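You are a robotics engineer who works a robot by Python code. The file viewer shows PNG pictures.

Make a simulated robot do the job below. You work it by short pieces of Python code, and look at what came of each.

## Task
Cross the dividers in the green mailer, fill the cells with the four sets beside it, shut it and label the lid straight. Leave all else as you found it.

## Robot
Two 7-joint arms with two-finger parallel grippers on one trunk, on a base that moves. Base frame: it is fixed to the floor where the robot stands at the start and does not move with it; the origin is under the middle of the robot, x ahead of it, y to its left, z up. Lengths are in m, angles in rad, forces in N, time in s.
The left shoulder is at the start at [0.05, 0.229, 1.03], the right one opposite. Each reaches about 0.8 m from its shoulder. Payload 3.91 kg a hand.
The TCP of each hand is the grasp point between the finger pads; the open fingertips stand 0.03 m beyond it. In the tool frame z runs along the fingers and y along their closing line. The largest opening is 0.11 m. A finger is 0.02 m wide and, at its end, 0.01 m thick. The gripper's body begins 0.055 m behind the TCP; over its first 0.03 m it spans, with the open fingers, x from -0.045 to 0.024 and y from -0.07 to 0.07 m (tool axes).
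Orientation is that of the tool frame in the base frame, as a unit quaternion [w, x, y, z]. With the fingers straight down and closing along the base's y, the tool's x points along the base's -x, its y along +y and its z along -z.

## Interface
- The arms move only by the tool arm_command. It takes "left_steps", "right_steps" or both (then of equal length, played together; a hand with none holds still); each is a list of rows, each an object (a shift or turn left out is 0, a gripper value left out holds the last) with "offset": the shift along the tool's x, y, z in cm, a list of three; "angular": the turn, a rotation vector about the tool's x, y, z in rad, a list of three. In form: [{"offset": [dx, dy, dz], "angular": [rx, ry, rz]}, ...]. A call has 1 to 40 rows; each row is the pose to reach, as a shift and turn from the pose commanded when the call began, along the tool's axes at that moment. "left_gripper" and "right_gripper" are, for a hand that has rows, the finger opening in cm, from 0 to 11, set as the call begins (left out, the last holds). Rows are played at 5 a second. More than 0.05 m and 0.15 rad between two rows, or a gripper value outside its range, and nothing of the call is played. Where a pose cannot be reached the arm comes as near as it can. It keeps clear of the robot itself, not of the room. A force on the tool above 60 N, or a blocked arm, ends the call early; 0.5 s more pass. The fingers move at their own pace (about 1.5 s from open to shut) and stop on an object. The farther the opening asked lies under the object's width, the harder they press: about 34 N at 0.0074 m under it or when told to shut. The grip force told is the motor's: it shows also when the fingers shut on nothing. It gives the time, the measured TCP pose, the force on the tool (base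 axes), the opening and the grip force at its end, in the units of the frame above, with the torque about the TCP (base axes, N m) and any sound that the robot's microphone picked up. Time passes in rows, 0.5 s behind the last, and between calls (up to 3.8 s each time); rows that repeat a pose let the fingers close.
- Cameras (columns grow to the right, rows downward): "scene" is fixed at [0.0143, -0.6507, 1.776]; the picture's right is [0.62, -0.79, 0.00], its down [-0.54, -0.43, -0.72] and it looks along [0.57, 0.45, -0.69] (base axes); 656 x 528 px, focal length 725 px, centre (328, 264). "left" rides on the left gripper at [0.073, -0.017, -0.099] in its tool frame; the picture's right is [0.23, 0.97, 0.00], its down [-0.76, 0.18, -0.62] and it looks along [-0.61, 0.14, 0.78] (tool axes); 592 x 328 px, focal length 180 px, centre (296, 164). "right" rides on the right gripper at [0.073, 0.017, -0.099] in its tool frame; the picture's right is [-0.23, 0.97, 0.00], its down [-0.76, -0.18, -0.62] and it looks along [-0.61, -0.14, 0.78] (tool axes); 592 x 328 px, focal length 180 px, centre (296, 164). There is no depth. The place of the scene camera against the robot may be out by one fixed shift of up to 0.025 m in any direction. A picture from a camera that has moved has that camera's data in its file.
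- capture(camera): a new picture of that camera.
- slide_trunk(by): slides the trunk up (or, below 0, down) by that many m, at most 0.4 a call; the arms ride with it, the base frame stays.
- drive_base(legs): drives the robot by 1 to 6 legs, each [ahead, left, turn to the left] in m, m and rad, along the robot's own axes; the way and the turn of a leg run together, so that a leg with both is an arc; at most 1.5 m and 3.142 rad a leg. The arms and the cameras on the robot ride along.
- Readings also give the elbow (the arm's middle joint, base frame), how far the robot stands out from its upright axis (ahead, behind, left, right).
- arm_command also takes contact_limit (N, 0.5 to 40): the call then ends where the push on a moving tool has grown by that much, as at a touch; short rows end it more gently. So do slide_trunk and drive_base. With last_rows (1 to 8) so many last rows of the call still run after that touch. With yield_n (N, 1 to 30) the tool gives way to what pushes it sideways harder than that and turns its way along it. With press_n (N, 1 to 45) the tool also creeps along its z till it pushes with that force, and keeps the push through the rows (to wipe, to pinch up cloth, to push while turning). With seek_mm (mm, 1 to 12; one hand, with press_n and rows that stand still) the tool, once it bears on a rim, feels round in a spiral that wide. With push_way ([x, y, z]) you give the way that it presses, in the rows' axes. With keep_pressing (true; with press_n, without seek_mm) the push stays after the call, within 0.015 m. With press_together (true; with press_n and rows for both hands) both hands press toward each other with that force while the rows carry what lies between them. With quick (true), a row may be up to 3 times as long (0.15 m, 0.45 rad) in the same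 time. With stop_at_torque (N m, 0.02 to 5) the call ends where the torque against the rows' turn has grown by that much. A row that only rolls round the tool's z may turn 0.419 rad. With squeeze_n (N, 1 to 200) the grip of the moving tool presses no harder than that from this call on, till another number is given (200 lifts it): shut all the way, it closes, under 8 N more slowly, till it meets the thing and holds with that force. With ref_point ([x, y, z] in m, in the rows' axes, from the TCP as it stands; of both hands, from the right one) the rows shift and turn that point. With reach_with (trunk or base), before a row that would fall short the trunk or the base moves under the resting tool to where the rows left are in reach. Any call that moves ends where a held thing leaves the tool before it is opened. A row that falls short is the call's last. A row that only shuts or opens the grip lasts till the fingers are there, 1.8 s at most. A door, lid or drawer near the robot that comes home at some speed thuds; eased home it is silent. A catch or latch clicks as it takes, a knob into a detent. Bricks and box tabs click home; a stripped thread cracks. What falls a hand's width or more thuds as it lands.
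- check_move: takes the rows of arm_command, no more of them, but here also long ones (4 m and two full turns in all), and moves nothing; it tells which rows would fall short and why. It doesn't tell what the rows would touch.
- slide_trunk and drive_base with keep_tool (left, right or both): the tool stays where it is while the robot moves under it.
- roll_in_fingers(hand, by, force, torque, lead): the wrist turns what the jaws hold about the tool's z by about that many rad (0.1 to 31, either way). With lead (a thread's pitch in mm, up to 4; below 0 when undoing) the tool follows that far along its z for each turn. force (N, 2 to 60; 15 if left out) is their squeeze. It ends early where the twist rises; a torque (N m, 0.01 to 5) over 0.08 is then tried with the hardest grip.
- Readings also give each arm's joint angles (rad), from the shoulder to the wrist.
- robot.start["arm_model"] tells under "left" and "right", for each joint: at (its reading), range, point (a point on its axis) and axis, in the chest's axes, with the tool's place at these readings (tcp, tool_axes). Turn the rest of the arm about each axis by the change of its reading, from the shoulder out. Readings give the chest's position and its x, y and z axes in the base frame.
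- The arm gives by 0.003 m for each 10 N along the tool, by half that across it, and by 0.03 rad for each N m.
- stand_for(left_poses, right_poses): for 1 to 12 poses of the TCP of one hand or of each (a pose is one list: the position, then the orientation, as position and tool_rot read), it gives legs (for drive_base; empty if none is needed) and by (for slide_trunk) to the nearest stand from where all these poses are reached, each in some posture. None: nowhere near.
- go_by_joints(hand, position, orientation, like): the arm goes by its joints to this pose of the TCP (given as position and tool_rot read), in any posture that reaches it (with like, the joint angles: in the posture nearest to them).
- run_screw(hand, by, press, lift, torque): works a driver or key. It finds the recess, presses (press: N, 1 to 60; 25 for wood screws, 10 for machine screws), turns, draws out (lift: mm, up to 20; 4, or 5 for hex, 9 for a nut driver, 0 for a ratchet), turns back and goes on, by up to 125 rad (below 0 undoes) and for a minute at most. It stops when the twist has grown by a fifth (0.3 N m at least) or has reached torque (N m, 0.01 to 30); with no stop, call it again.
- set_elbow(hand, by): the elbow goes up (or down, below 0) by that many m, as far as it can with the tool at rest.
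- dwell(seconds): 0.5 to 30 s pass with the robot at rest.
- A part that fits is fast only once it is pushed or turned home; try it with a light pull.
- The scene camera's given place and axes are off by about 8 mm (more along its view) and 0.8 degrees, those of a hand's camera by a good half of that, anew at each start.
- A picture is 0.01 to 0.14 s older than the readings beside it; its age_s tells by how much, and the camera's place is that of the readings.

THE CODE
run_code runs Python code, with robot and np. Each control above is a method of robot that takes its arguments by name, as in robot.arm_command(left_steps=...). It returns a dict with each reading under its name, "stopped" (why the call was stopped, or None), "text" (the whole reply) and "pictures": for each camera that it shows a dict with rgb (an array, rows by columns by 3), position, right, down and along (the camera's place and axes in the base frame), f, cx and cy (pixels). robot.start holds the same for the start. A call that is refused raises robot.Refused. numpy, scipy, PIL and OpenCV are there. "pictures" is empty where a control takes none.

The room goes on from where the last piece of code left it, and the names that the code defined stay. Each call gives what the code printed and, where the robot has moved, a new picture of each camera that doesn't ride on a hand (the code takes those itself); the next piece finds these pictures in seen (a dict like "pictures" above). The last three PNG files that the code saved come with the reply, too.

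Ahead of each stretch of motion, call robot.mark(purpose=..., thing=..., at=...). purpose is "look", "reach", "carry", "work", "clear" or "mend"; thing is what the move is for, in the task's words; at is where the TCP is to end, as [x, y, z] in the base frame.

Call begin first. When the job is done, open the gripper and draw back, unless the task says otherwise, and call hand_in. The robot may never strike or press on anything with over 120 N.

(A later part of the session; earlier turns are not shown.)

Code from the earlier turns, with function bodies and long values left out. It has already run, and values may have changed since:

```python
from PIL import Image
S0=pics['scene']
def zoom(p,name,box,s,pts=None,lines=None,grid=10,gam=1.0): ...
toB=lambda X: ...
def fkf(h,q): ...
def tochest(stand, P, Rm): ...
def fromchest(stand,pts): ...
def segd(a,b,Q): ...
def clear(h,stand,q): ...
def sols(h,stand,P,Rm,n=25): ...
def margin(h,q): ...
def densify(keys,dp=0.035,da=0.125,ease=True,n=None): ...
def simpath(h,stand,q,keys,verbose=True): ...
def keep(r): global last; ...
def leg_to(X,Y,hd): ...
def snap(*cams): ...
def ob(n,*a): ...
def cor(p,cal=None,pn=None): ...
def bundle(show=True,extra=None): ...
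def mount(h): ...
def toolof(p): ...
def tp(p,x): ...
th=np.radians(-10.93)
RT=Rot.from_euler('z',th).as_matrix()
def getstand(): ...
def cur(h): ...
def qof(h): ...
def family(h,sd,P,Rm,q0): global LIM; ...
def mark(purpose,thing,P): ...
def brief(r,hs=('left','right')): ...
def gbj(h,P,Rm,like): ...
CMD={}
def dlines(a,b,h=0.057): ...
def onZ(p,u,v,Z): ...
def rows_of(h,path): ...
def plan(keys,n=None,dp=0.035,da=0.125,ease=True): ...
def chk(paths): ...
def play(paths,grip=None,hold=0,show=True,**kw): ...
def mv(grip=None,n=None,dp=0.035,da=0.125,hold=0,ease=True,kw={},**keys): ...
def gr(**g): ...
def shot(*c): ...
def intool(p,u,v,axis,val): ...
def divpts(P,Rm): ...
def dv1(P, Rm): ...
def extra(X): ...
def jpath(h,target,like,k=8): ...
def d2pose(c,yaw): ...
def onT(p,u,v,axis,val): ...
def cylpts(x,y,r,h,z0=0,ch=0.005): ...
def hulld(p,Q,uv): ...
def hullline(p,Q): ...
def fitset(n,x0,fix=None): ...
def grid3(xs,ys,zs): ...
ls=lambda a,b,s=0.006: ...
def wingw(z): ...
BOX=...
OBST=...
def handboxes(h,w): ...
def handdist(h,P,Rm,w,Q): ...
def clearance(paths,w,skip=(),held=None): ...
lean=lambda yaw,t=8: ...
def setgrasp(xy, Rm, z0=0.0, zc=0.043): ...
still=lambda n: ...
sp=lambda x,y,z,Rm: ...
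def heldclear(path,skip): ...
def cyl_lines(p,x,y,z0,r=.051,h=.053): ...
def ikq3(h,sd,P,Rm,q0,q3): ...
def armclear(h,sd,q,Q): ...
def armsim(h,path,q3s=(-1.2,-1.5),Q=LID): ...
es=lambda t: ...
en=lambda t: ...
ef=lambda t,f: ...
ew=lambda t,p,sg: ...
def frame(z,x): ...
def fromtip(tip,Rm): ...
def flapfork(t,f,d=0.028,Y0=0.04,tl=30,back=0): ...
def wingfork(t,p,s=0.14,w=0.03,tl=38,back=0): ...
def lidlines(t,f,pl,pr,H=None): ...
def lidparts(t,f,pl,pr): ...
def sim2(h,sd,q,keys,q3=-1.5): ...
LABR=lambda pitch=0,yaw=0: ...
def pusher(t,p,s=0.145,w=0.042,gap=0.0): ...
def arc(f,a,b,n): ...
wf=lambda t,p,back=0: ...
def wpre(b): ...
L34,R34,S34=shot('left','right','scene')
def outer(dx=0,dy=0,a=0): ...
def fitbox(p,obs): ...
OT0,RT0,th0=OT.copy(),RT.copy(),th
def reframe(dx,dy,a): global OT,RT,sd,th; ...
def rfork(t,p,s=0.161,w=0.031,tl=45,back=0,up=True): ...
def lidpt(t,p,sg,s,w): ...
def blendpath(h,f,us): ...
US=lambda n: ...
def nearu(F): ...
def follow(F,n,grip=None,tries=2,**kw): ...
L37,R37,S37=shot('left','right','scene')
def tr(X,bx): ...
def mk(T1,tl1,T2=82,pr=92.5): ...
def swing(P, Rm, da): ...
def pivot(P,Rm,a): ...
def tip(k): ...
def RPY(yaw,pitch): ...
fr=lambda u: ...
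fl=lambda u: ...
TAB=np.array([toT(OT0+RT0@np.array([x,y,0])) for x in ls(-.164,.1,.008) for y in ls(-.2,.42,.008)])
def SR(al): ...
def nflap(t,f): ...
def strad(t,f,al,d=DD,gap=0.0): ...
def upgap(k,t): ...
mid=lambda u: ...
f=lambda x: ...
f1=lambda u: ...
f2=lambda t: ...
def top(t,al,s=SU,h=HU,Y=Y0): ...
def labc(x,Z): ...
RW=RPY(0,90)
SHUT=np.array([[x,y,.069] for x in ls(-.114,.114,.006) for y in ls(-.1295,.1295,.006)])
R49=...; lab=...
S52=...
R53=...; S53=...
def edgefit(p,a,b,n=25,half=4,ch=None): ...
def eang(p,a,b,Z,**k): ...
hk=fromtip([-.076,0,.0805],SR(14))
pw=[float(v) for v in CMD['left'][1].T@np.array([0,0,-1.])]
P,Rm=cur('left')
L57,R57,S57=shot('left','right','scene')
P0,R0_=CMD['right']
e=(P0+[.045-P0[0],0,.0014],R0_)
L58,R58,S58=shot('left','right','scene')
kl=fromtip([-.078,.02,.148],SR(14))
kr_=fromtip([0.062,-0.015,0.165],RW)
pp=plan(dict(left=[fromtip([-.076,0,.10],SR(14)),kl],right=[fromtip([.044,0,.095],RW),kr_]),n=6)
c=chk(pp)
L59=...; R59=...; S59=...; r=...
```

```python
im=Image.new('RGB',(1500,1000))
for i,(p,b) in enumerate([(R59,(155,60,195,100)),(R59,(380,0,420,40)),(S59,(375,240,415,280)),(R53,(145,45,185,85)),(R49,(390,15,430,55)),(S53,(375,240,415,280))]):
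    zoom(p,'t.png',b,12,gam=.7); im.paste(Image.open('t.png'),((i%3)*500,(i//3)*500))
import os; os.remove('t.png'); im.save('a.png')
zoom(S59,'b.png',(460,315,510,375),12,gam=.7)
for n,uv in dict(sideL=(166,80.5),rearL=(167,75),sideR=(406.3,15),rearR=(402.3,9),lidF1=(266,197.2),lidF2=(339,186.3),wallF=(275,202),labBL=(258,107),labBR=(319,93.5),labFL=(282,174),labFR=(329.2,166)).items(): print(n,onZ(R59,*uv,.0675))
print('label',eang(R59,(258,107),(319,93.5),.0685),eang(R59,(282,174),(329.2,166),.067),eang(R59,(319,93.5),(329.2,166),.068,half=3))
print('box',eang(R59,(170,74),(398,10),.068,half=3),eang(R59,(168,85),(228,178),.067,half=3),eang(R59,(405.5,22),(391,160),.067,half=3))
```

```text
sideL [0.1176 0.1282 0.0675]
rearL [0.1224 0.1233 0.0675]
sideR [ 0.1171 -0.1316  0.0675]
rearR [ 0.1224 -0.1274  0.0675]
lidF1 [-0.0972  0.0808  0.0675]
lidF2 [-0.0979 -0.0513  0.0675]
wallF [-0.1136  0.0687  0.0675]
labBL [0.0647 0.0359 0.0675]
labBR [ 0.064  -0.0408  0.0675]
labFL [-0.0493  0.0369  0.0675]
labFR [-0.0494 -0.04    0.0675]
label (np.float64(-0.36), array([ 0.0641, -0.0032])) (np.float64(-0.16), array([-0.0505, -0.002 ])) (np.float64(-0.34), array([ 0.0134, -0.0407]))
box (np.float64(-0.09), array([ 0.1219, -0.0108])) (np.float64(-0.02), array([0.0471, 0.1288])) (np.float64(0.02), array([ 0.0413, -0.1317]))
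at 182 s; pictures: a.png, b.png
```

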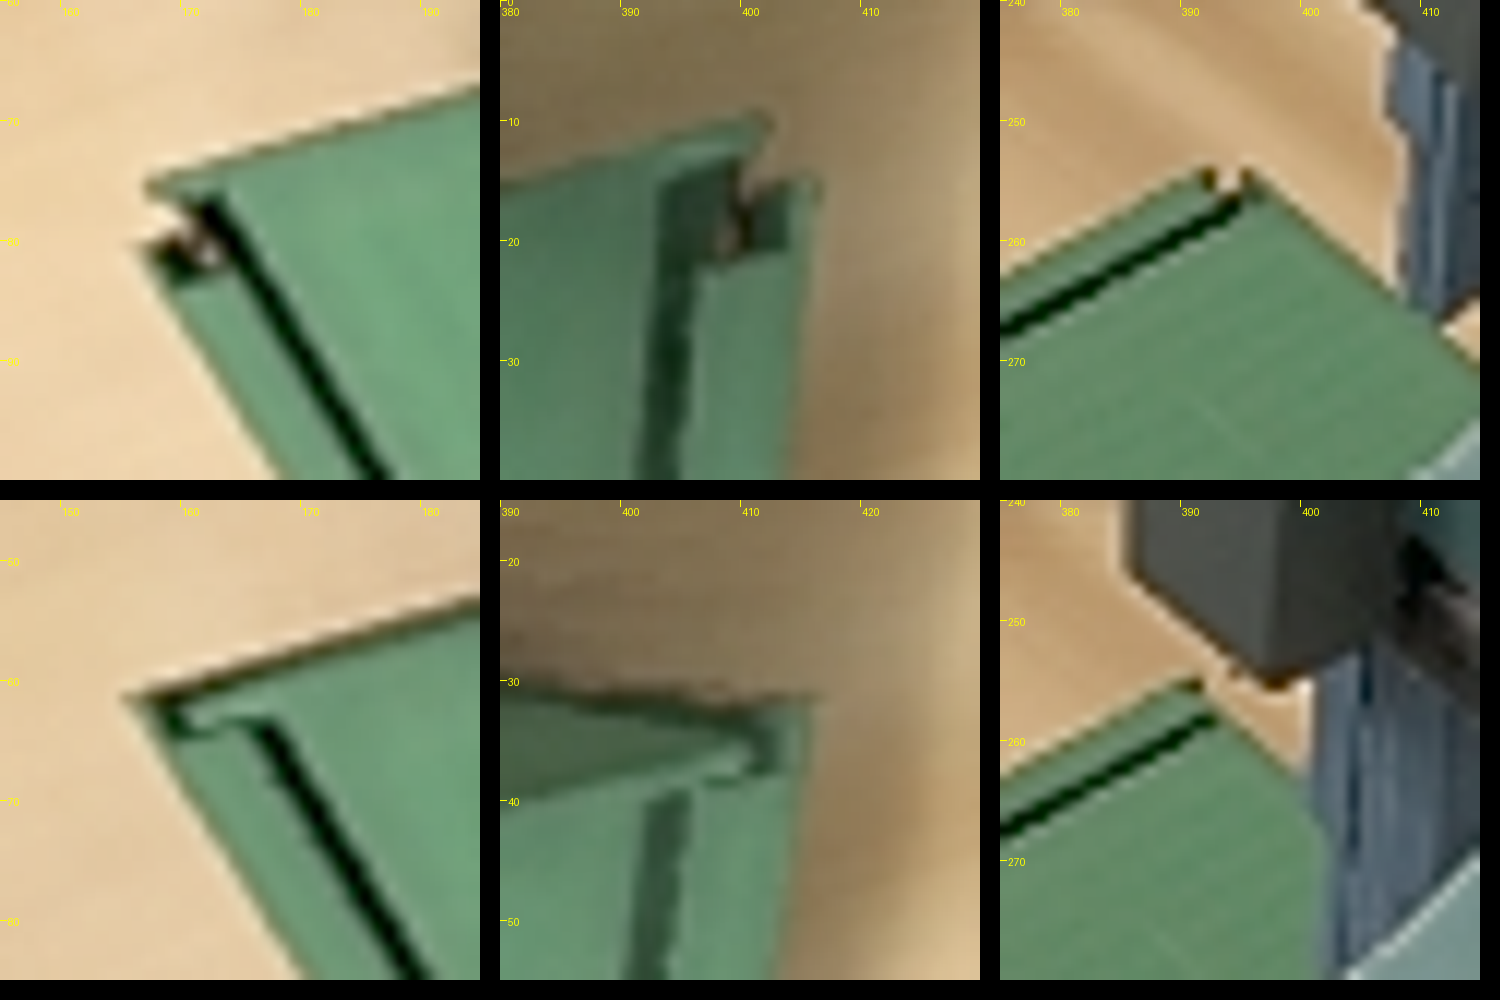

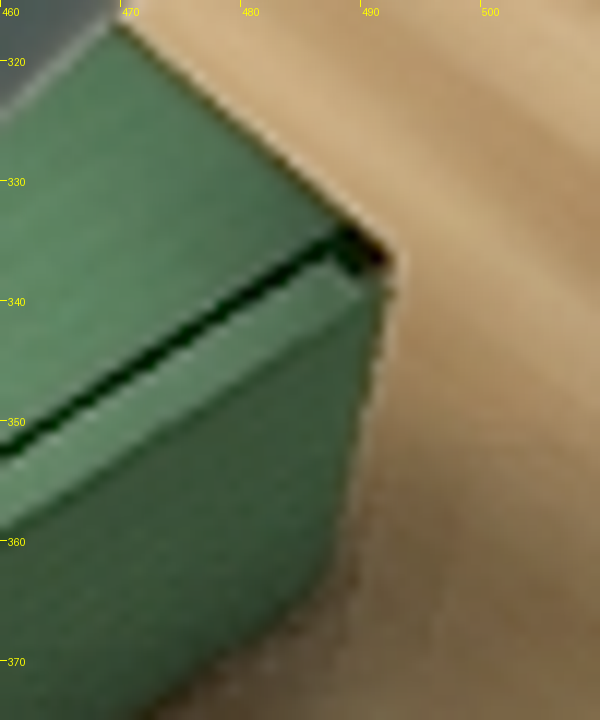

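```python
obs=[((-.114,-.1295,0),(384.6,431)),((-.114,-.1295,.067),(385.8,405.6)),((.114,-.1295,.067),(492.7,338.7)),((.114,.1295,.067),(392.2,253.7))]
bx=fitbox(S59,obs)
print('front wall from left cam', onT(L59,166.5,22,2,.067), onT(L59,183,110,2,.067), onT(L59,70,3,2,0),onT(L59,135,150,2,0))
XF=-.114+bx[0]
stopL=fromtip([XF-.0068-.002,0,.026],SR(30))
RH=RPY(0,70)
behind=fromtip([.1425,0,.058],RH)
kl=[fromtip([-.125,.01,.115],SR(24)),fromtip([-.134,0,.06],SR(30)),stopL]
kr=[fromtip([.125,-.005,.125],RPY(0,76)),fromtip([.144,0,.085],RH),behind]
pp=plan(dict(left=kl,right=kr),dp=.025); c=chk(pp)
BOX2=np.vstack([BOX+[bx[0],0,0],SHUT+[.008,0,0]])
for h,w in (('left',.006),('right',.046)): print(h,[round(1000*float(handdist(h,P,Rm,w,BOX2))) for P,Rm in pp[h]],[round(1000*float(handdist(h,P,Rm,w,np.vstack([TAB,OBST['wall']])))) for P,Rm in pp[h]])
```

```text
[ 0.0042  0.0007 -0.1623] [-0.4 -0.1  0.3  0.5 -0.3 -0.4  0.3 -0.1]
front wall from left cam [-0.1119  0.0774  0.067 ] [-0.1114  0.0304  0.067 ] [-0.1076  0.0718  0.    ] [-0.1053 -0.033   0.    ]
check 8 rows: every row is in reach
left [61, 50, 41, 32, 23, 17, 8, 5] [116, 118, 102, 82, 58, 37, 21, 14]
right [91, 80, 66, 50, 32, 16, 9, 6] [151, 139, 131, 119, 102, 83, 67, 59]
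at 182 s; pictures: scene
```

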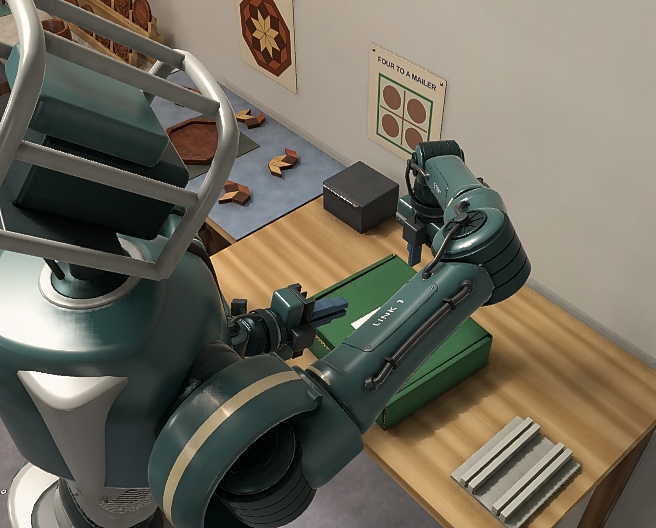

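```python
mark('mend','back wall of the mailer',behind[0])
pp=plan(dict(left=kl,right=kr),n=10)
r=play(pp)
L60,R60=shot('left','right')
endR=fromtip([.121,0,.0585],RH)
mark('mend','back wall of the mailer',fromtip([.126,0,.0585],RH)[0])
r=mv(right=[endR],n=10,ease=False,kw=dict(contact_limit=9))
P,Rm=cur('right'); print('right tip',P+.03*Rm[:,2], 'left F',RT.T@np.array(r['left_ft_force']))
L61,R61,S61=shot('left','right','scene')
zoom(R61,'a.png',(0,0,592,328),2,gam=.8)
zoom(S61,'b.png',(270,220,520,440),4.5,gam=.8)
zoom(L61,'c.png',(150,0,450,230),3.5,gam=.8)
```

```text
left dP mm [-2.3 -0.3 -2.8] dR [ 0.003  0.016 -0.003]
right dP mm [ 2.  -0.6 -2.3] dR [ 0.001 -0.008  0.001]
t 184.0 stopped: None
left P [-0.1468 -0.0003  0.0382] z [ 0.858 -0.001 -0.513] x [0.003 1.    0.003] F [-0.5  0.1  0.8] T [-0.03 -0.01  0.  ] w 0.0061 ff 0.1 
    q [ 0.74  0.41 -1.88  2.05 -0.43 -1.65  0.18] elb [-0.27  0.29  0.19]
right P [ 0.1343 -0.0006  0.0839] z [ 0.35   0.001 -0.937] x [0.937 0.    0.35 ] F [-0.1 -0.  -0.2] T [ 0.02 -0.02 -0.02] w 0.046 ff 0.1 
    q [ 1.54 -0.08 -2.16  0.85 -1.54  0.94  1.14] elb [-0.1  -0.21  0.39]
  >> left joints allow a turn about the tool's z of: [4.014, -2.618]
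  >> right joints allow a turn about the tool's z of: [1.745, -4.014]
chestZ 0.4077
right resync
right dP mm [ 6.6 -0.9 -1.3] dR [ 0.002 -0.012 -0.005]
t 186.8 stopped: stopped in row 10 (right hand): the force on the tool changed by as much as was asked; the commanded pose now lies on the row's line, as far along as the tool got
right P [ 0.1173 -0.0009  0.0854] z [ 0.353  0.    -0.935] x [ 0.935 -0.006  0.353] F [ 1.6 -0.2 -0.5] T [ 0.   -0.05  0.01] w 0.046 ff 0.1 
    q [ 1.58 -0.06 -2.18  0.98 -1.58  0.92  1.25] elb [-0.1  -0.22  0.4 ]
  >> right joints allow a turn about the tool's z of: [1.745, -4.189]
  >> stopped in row 10 (right hand): the force on the tool changed by as much as was asked; the commanded pose now lies on the row's line, as far along as the tool got
chestZ 0.4076
right tip [ 0.1279 -0.0009  0.0573] left F [-2.3784 -0.7767 -0.6   ]
at 187 s; pictures: scene, a.png, b.png, c.png
```

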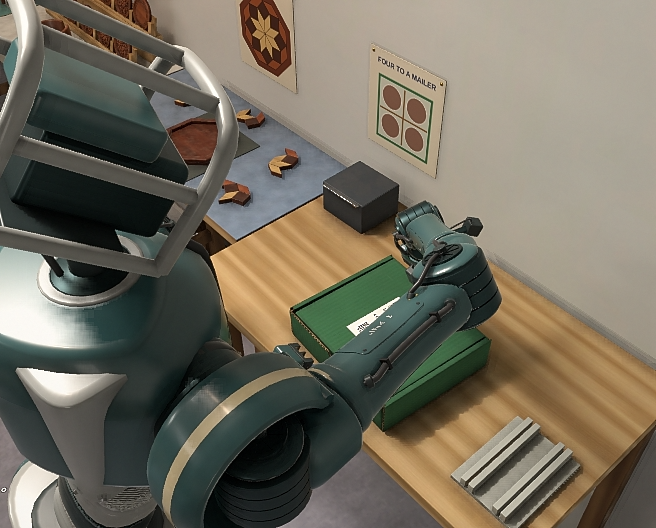

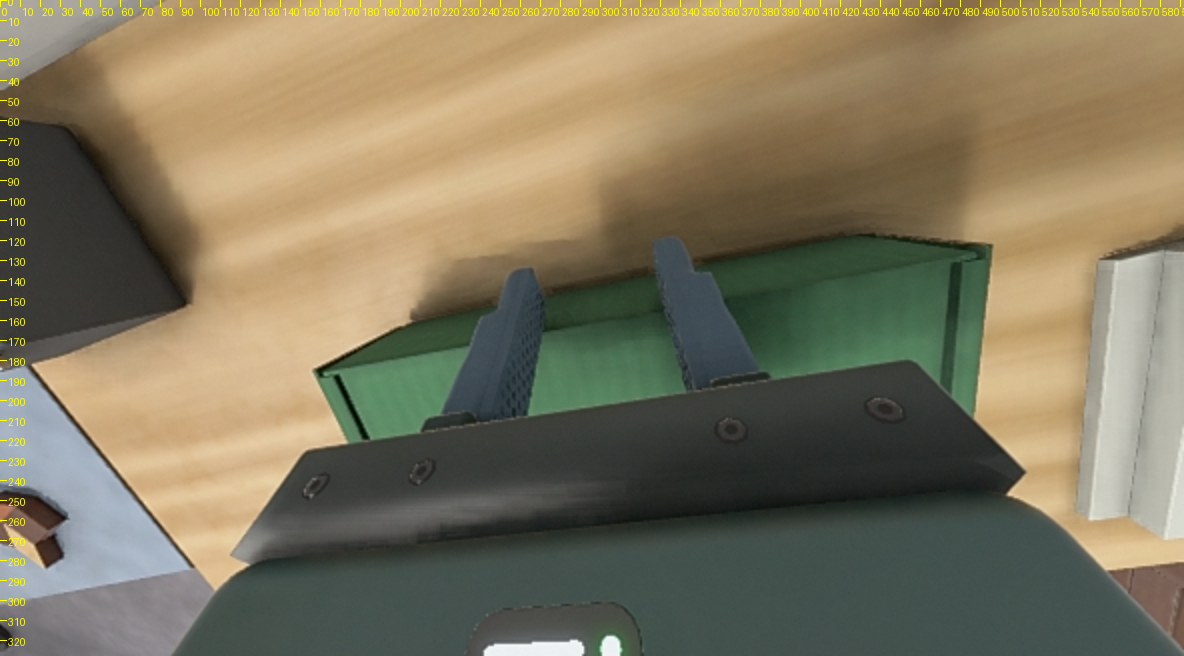

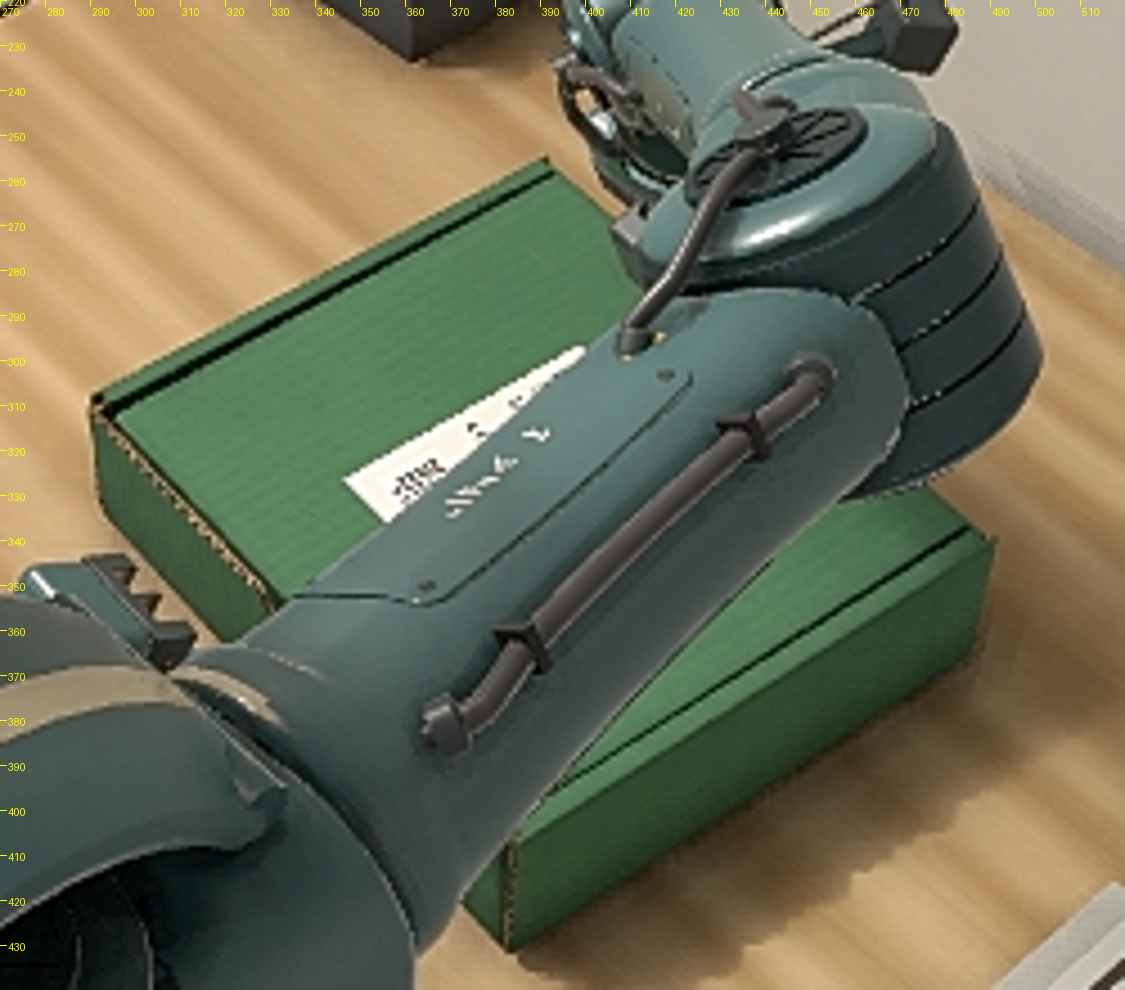

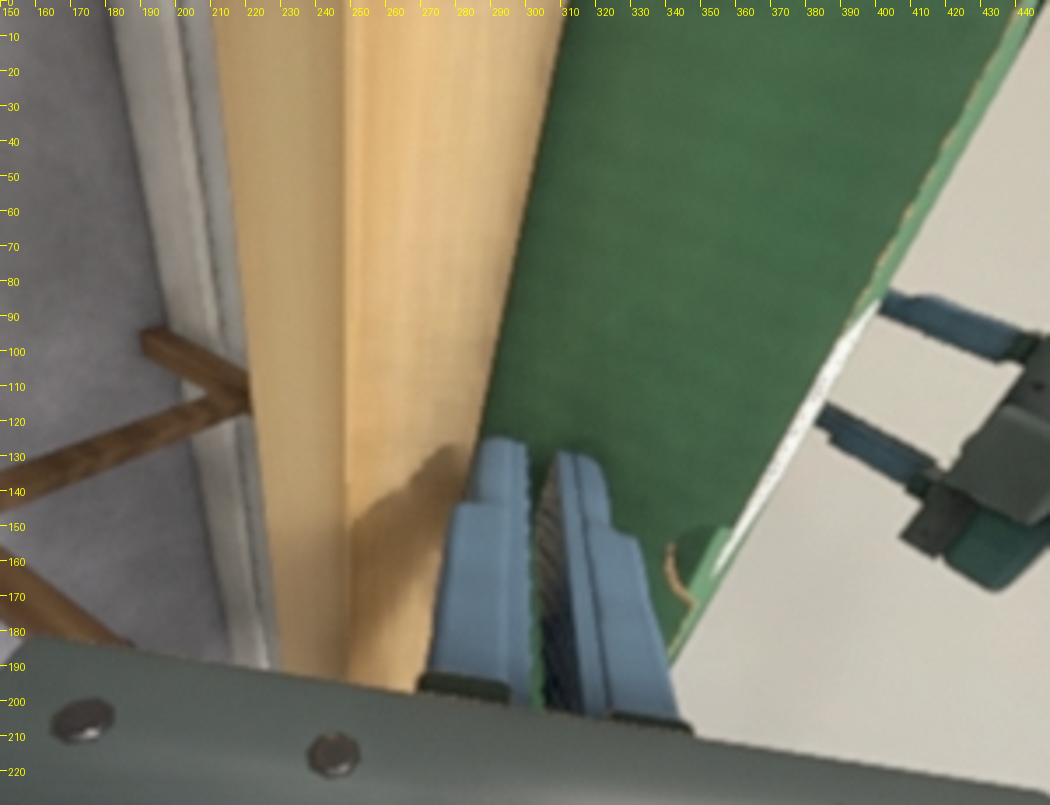

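```python
kl1=[fromtip([-.136,.004,.045],SR(30)),fromtip([-.135,.04,.105],SR(28)),fromtip([-.105,.10,.15],SR(25))]
kr1=[fromtip([.142,0,.068],RH),fromtip([.14,-.02,.115],RH),fromtip([.125,-.075,.165],RPY(8,70))]
kl2=[fromtip([-.045,.19,.175],SR(22)),fromtip([0.0,.265,.185],SR(20))]
kr2=[fromtip([.09,-.19,.21],RPY(20,70)),fromtip([.05,-.29,.23],RPY(30,70))]
p1=plan(dict(left=kl1,right=kr1))
p2={h:densify([k1[-1]]+k2,n=9) for h,k1,k2 in (('left',kl1,kl2),('right',kr1,kr2))}
c=chk({h:p1[h]+p2[h] for h in p1})
BOX2=np.vstack([BOX,SHUT])
for h,w in (('left',.006),('right',.046)): print(h,[round(1000*float(handdist(h,P,Rm,w,BOX2))) for P,Rm in p1[h]],[round(1000*float(handdist(h,P,Rm,.09,np.vstack([BOX2,OBST['disp'],OBST['rack'],OBST['wall']])))) for P,Rm in p2[h]])
if 'every row' in c['text']:
    mark('clear','mailer',kr2[-1][0])
    r=play(p1,show=False)
    R62,L62=shot('right','left')
    r=mv(left=kl2,right=kr2,n=9,grip=dict(left=9,right=9))
    L63,R63,S63=shot('left','right','scene')
    zoom(S63,'a.png',(270,220,520,440),4.5,gam=.8)
    zoom(R62,'b.png',(0,0,592,328),2,gam=.8)
    zoom(R63,'c.png',(0,0,592,328),2,gam=.8)
```

```text
check 16 rows: every row is in reach
left [13, 16, 29, 42, 54, 64, 69] [35, 41, 48, 62, 79, 97, 117, 134, 141]
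right [13, 23, 42, 60, 76, 88, 93] [99, 112, 123, 133, 142, 156, 173, 189, 196]
left dP mm [-1.1 -0.1 -0.7] dR [-0.     0.019 -0.005]
right dP mm [-1.   0.7 -1.7] dR [-0.002  0.002  0.006]
left dP mm [-0.2  0.  -5.5] dR [ 0.001  0.019 -0.006]
right dP mm [-0.3  1.9 -1. ] dR [-0.002  0.006  0.005]
t 190.9 stopped: None
left P [-0.0284  0.265   0.1898] z [ 0.933 -0.006 -0.36 ] x [0.006 1.    0.001] F [-0.4 -0.4  0.7] T [ 0.03  0.06 -0.01] w 0.0902 ff 0.0 
    q [ 1.13  1.32 -1.68  2.23 -0.24 -0.83  0.13] elb [-0.39  0.47  0.37]
right P [ 0.0408 -0.2932  0.2572] z [ 0.289  0.17  -0.942] x [0.814 0.474 0.336] F [-0.1  0.7 -0.4] T [-0.04 -0.01 -0.04] w 0.0896 ff 0.1 
    q [ 2.1   1.04 -2.15  1.86 -1.46  1.06  0.33] elb [-0.23 -0.53  0.48]
  >> left joints allow a turn about the tool's z of: [3.491, -4.887]
  >> right joints allow a turn about the tool's z of: [2.618, -3.316]
chestZ 0.4105
at 191 s; pictures: scene, a.png, b.png, c.png
```

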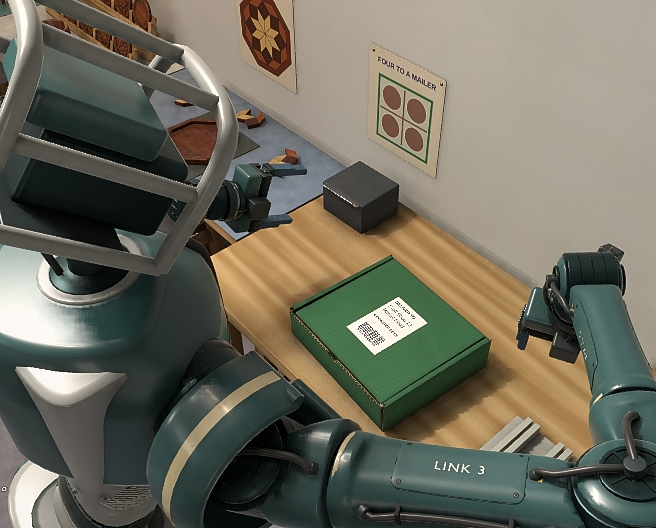

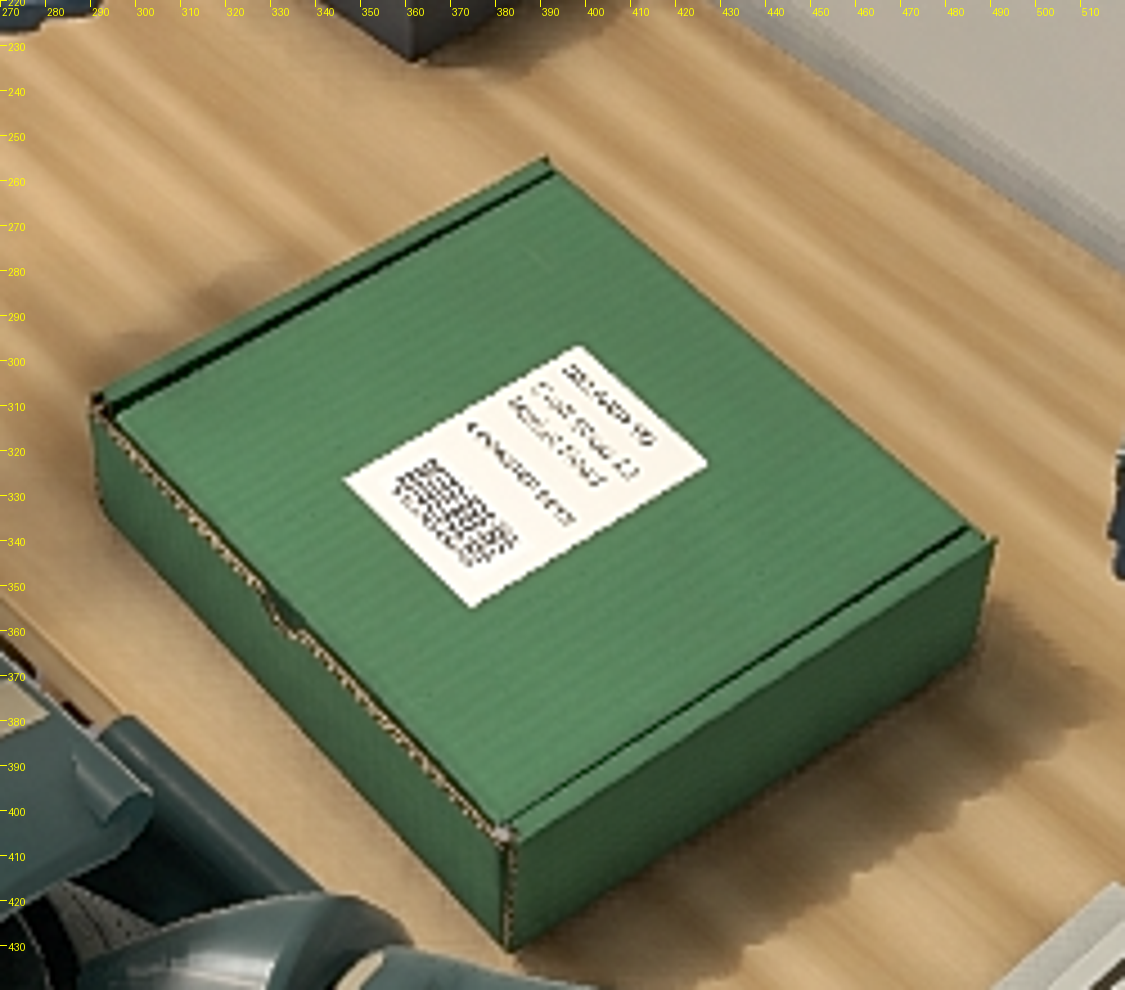

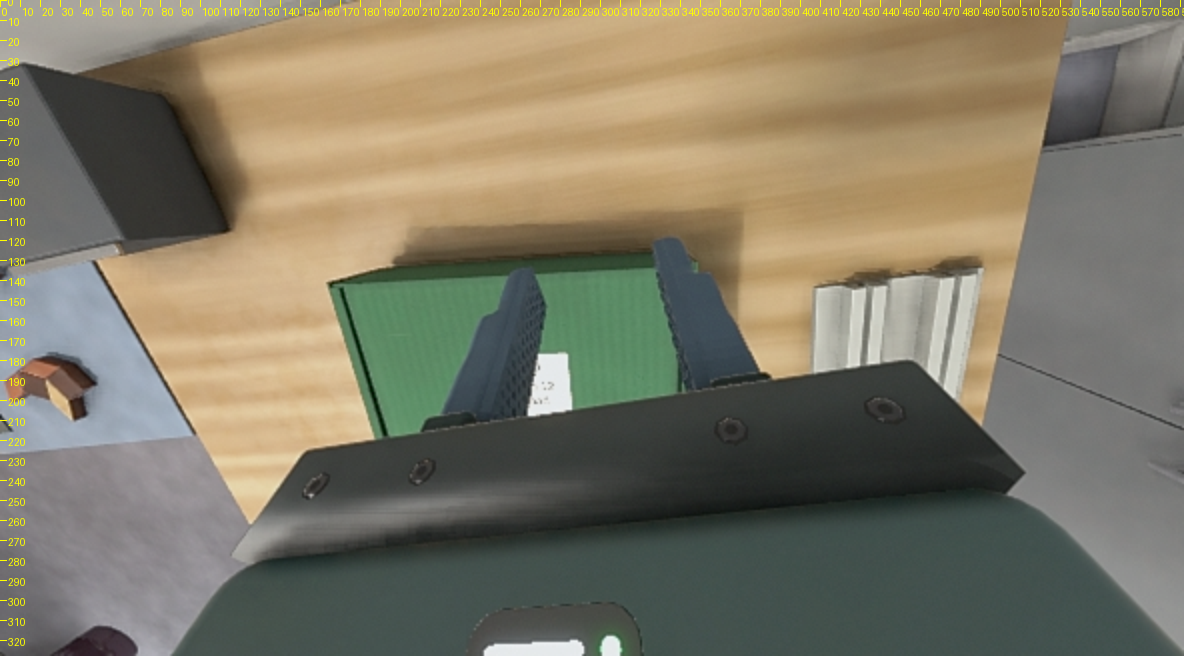

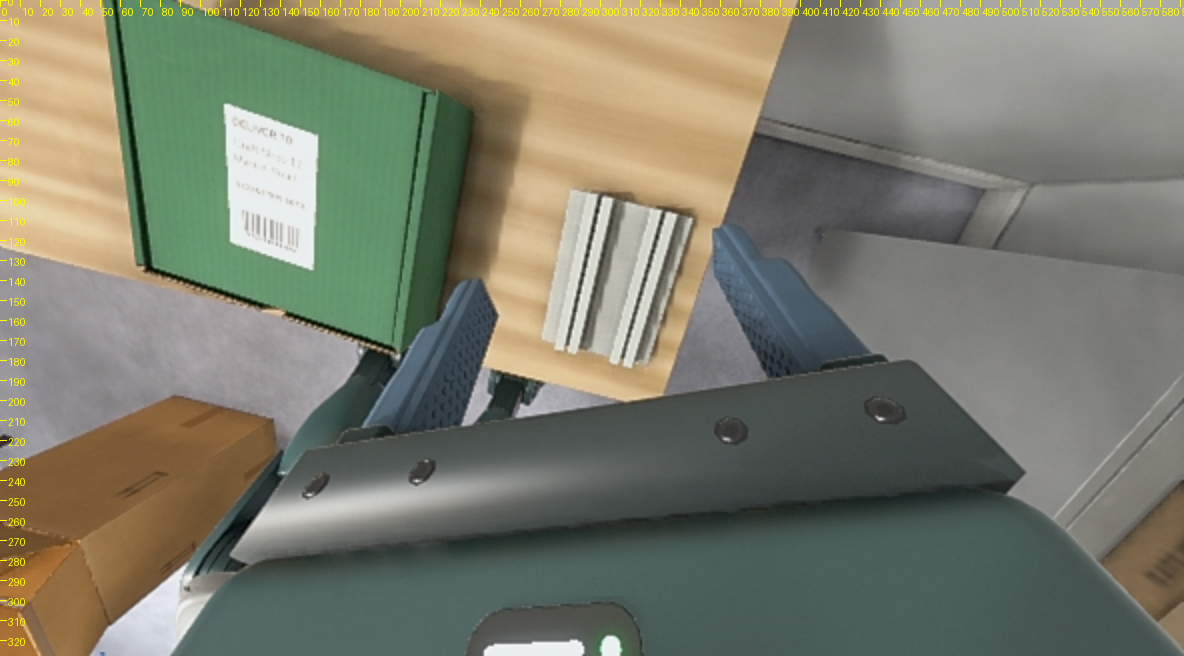

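```python
S64,R64,L64=shot('scene','right','left')
obs=[((-.114,.1295,.067),(289.8,308.3)),((-.114,.1295,0),(291.8,334)),((-.114,-.1295,.067),(384.4,406.8)),((-.114,-.1295,0),(383.2,432)),((.114,-.1295,.067),(491.3,340)),((.114,.1295,.067),(391,254.6))]
bx=fitbox(S64,obs); print('total shift',toB([bx[0],bx[1],0])-OT0,'turn',np.degrees(th-th0)+bx[2])
print('label',[eang(S64,a,b,.068,half=3) for a,b in (((346,326.3),(398.5,296.3)),((374.5,355),(427.5,323)),((346,326.3),(374.5,355)),((398.5,296.3),(427.5,323)))])
print('box',[eang(S64,a,b,.067,half=3) for a,b in (((293,306.5),(389,255)),((396,258),(486,336)))])
print('change since the last picture',np.abs(np.asarray(S64['rgb'])[250:435,285:495].astype(float)-np.asarray(S63['rgb'])[250:435,285:495]).mean())
im=Image.new('RGB',(1312,528)); im.paste(Image.fromarray(np.asarray(S0['rgb'])),(0,0)); im.paste(Image.fromarray(np.asarray(S64['rgb'])),(656,0)); im.save('a.png')
zoom(R64,'b.png',(40,0,250,190),5,gam=.8)
```

```text
[ 0.0005  0.     -0.0509] [ 0.1 -0.3 -0.2 -0.6  0.4  0.7 -0.3  0.4 -0.1 -0.6  0.1  0. ]
total shift [-0.0043  0.0135  0.    ] turn -4.9160524923257665
label [(np.float64(0.38), array([-0.0043,  0.0364])), (np.float64(0.17), array([-0.0051, -0.0405])), (np.float64(-0.51), array([-0.0619, -0.0024])), (np.float64(-0.68), array([ 0.0545, -0.0016]))]
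box [(np.float64(0.78), array([-0.0014,  0.1287])), (np.float64(-0.33), array([ 0.1131, -0.0064]))]
change since the last picture 0.7845817245817246
at 191 s; pictures: a.png, b.png
```

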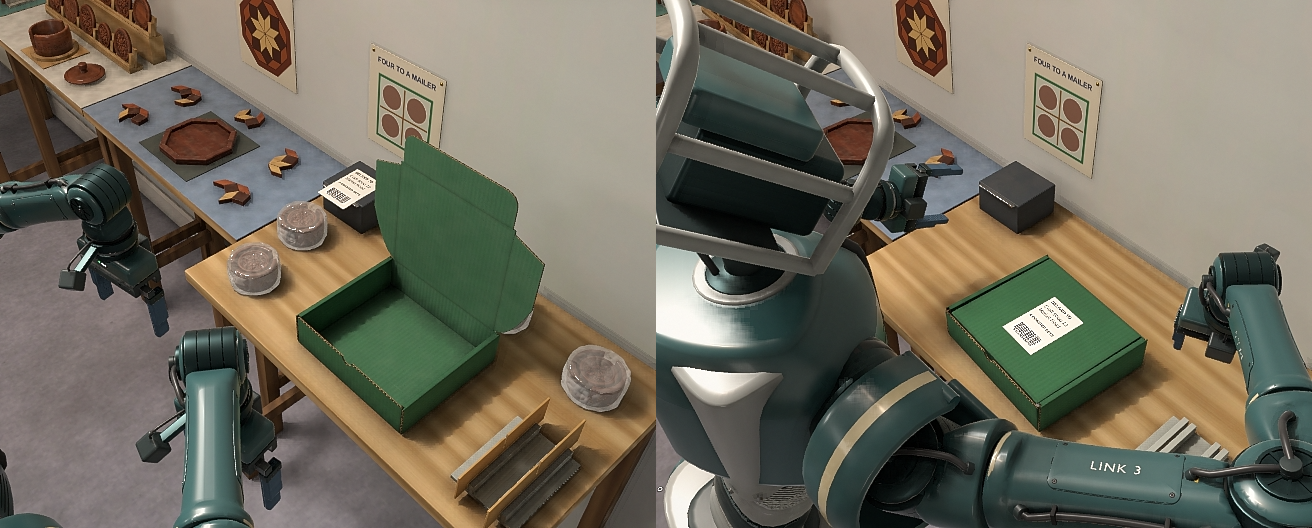

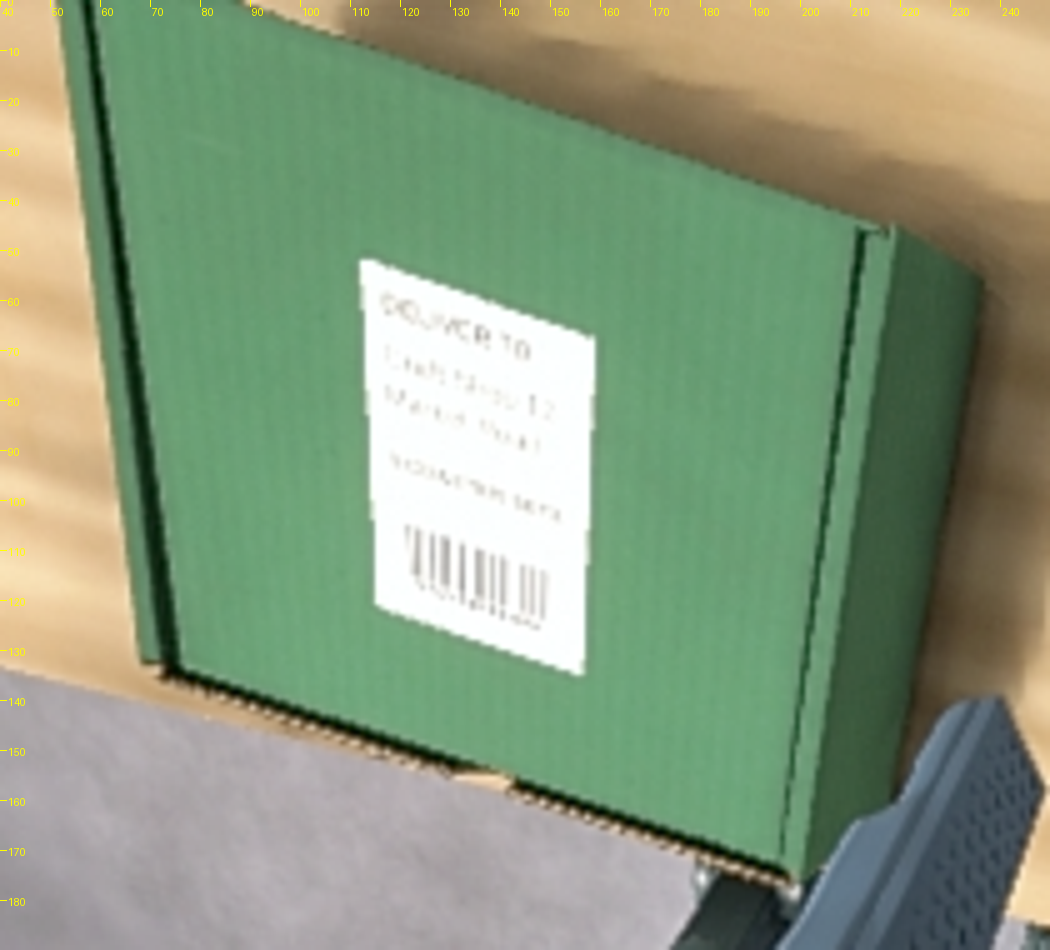

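```python
im=Image.new('RGB',(1440,960))
for i,(p,b) in enumerate([(S37,(280,298,320,338)),(S37,(365,392,405,432)),(S34,(470,320,510,360)),(S64,(280,298,320,338)),(S64,(365,392,405,432)),(S64,(468,321,508,361))]):
    zoom(p,'t.png',b,12,gam=.7); im.paste(Image.open('t.png'),((i%3)*480,(i//3)*480))
os.remove('t.png'); im.save('a.png')
print('front wall top',onZ(R64,80,138.5,.067),onZ(R64,190,174,.067),'side ends',onZ(R64,68,132.5,.067),onZ(R64,200.5,176.5,.067))
```

```text
front wall top [-0.1171  0.1025  0.067 ] [-0.1173 -0.1127  0.067 ] side ends [-0.1127  0.1249  0.067 ] [-0.1154 -0.1335  0.067 ]
at 191 s; pictures: a.png
```

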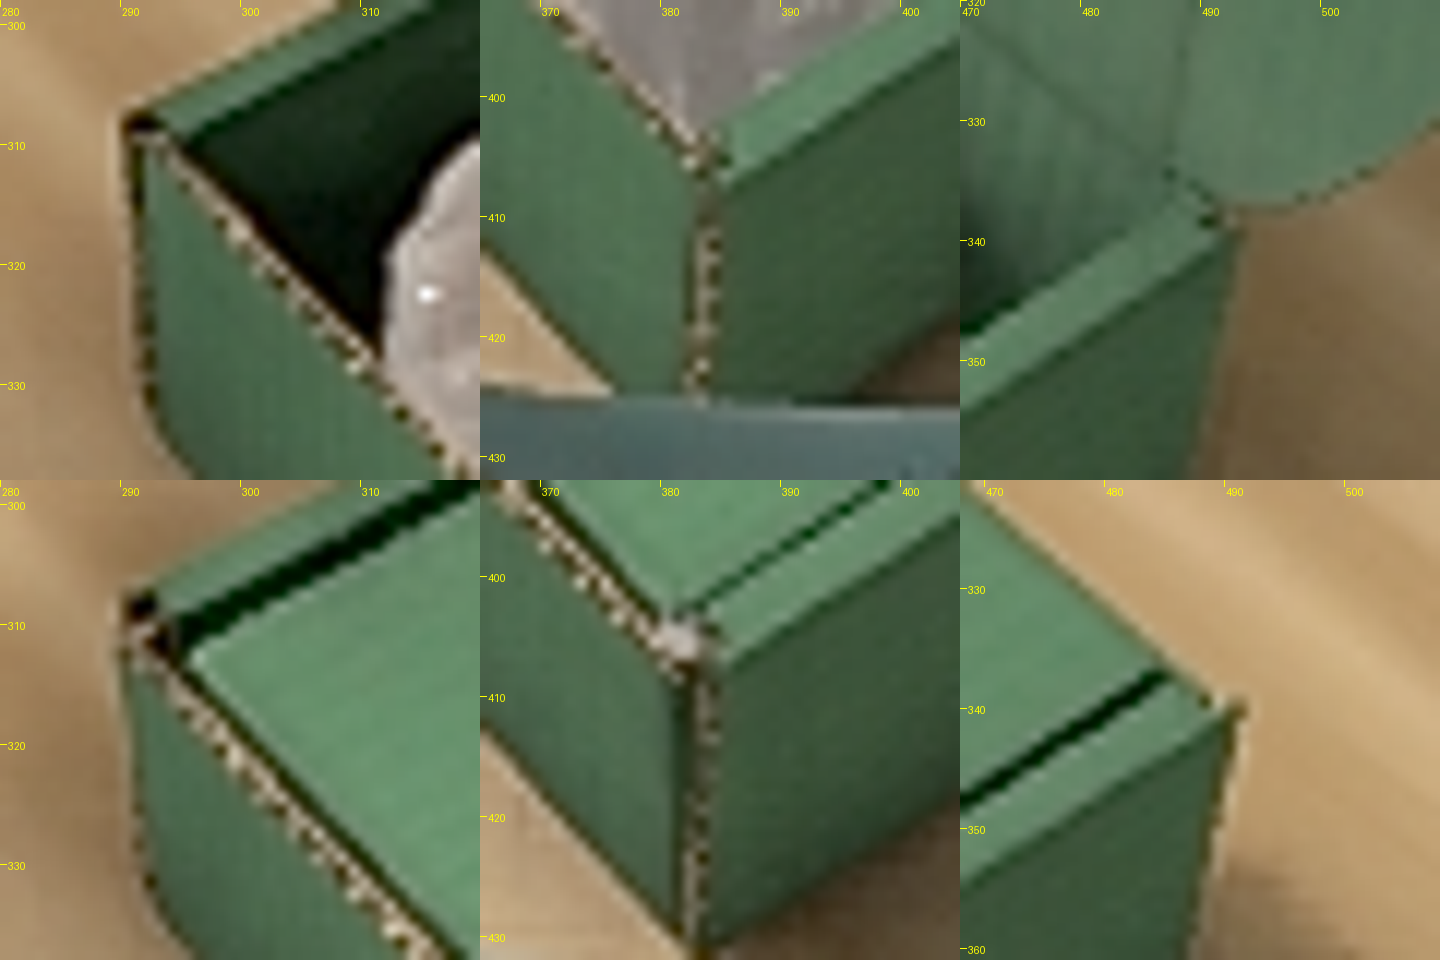

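```python
im=Image.new('RGB',(1500,600))
for i,p in enumerate([S37,S52,S57,S59,S64]):
    for j,b in enumerate([(280,298,310,328),(368,392,398,422)]):
        zoom(p,'t.png',b,10,gam=.7); im.paste(Image.open('t.png'),(i*300,j*300))
os.remove('t.png'); im.save('a.png')
```

```text
at 191 s; pictures: a.png
```

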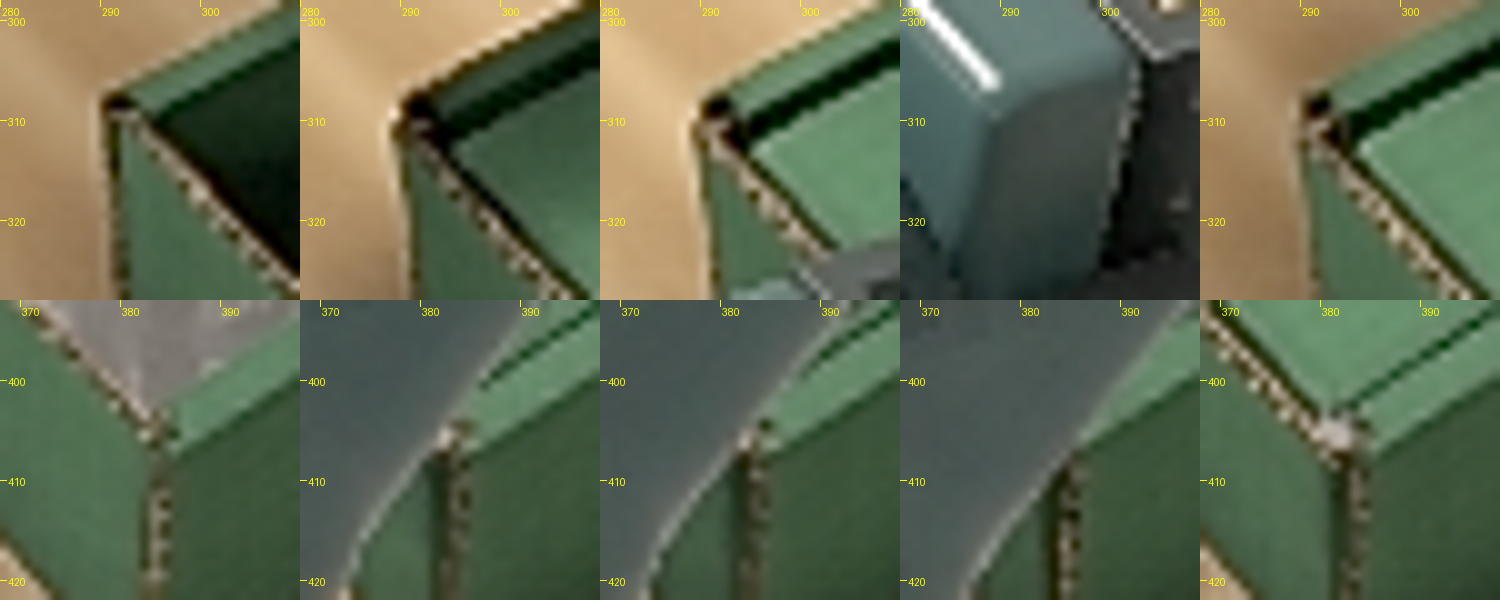

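Request:
hand_in()

```text
Handed in.
```

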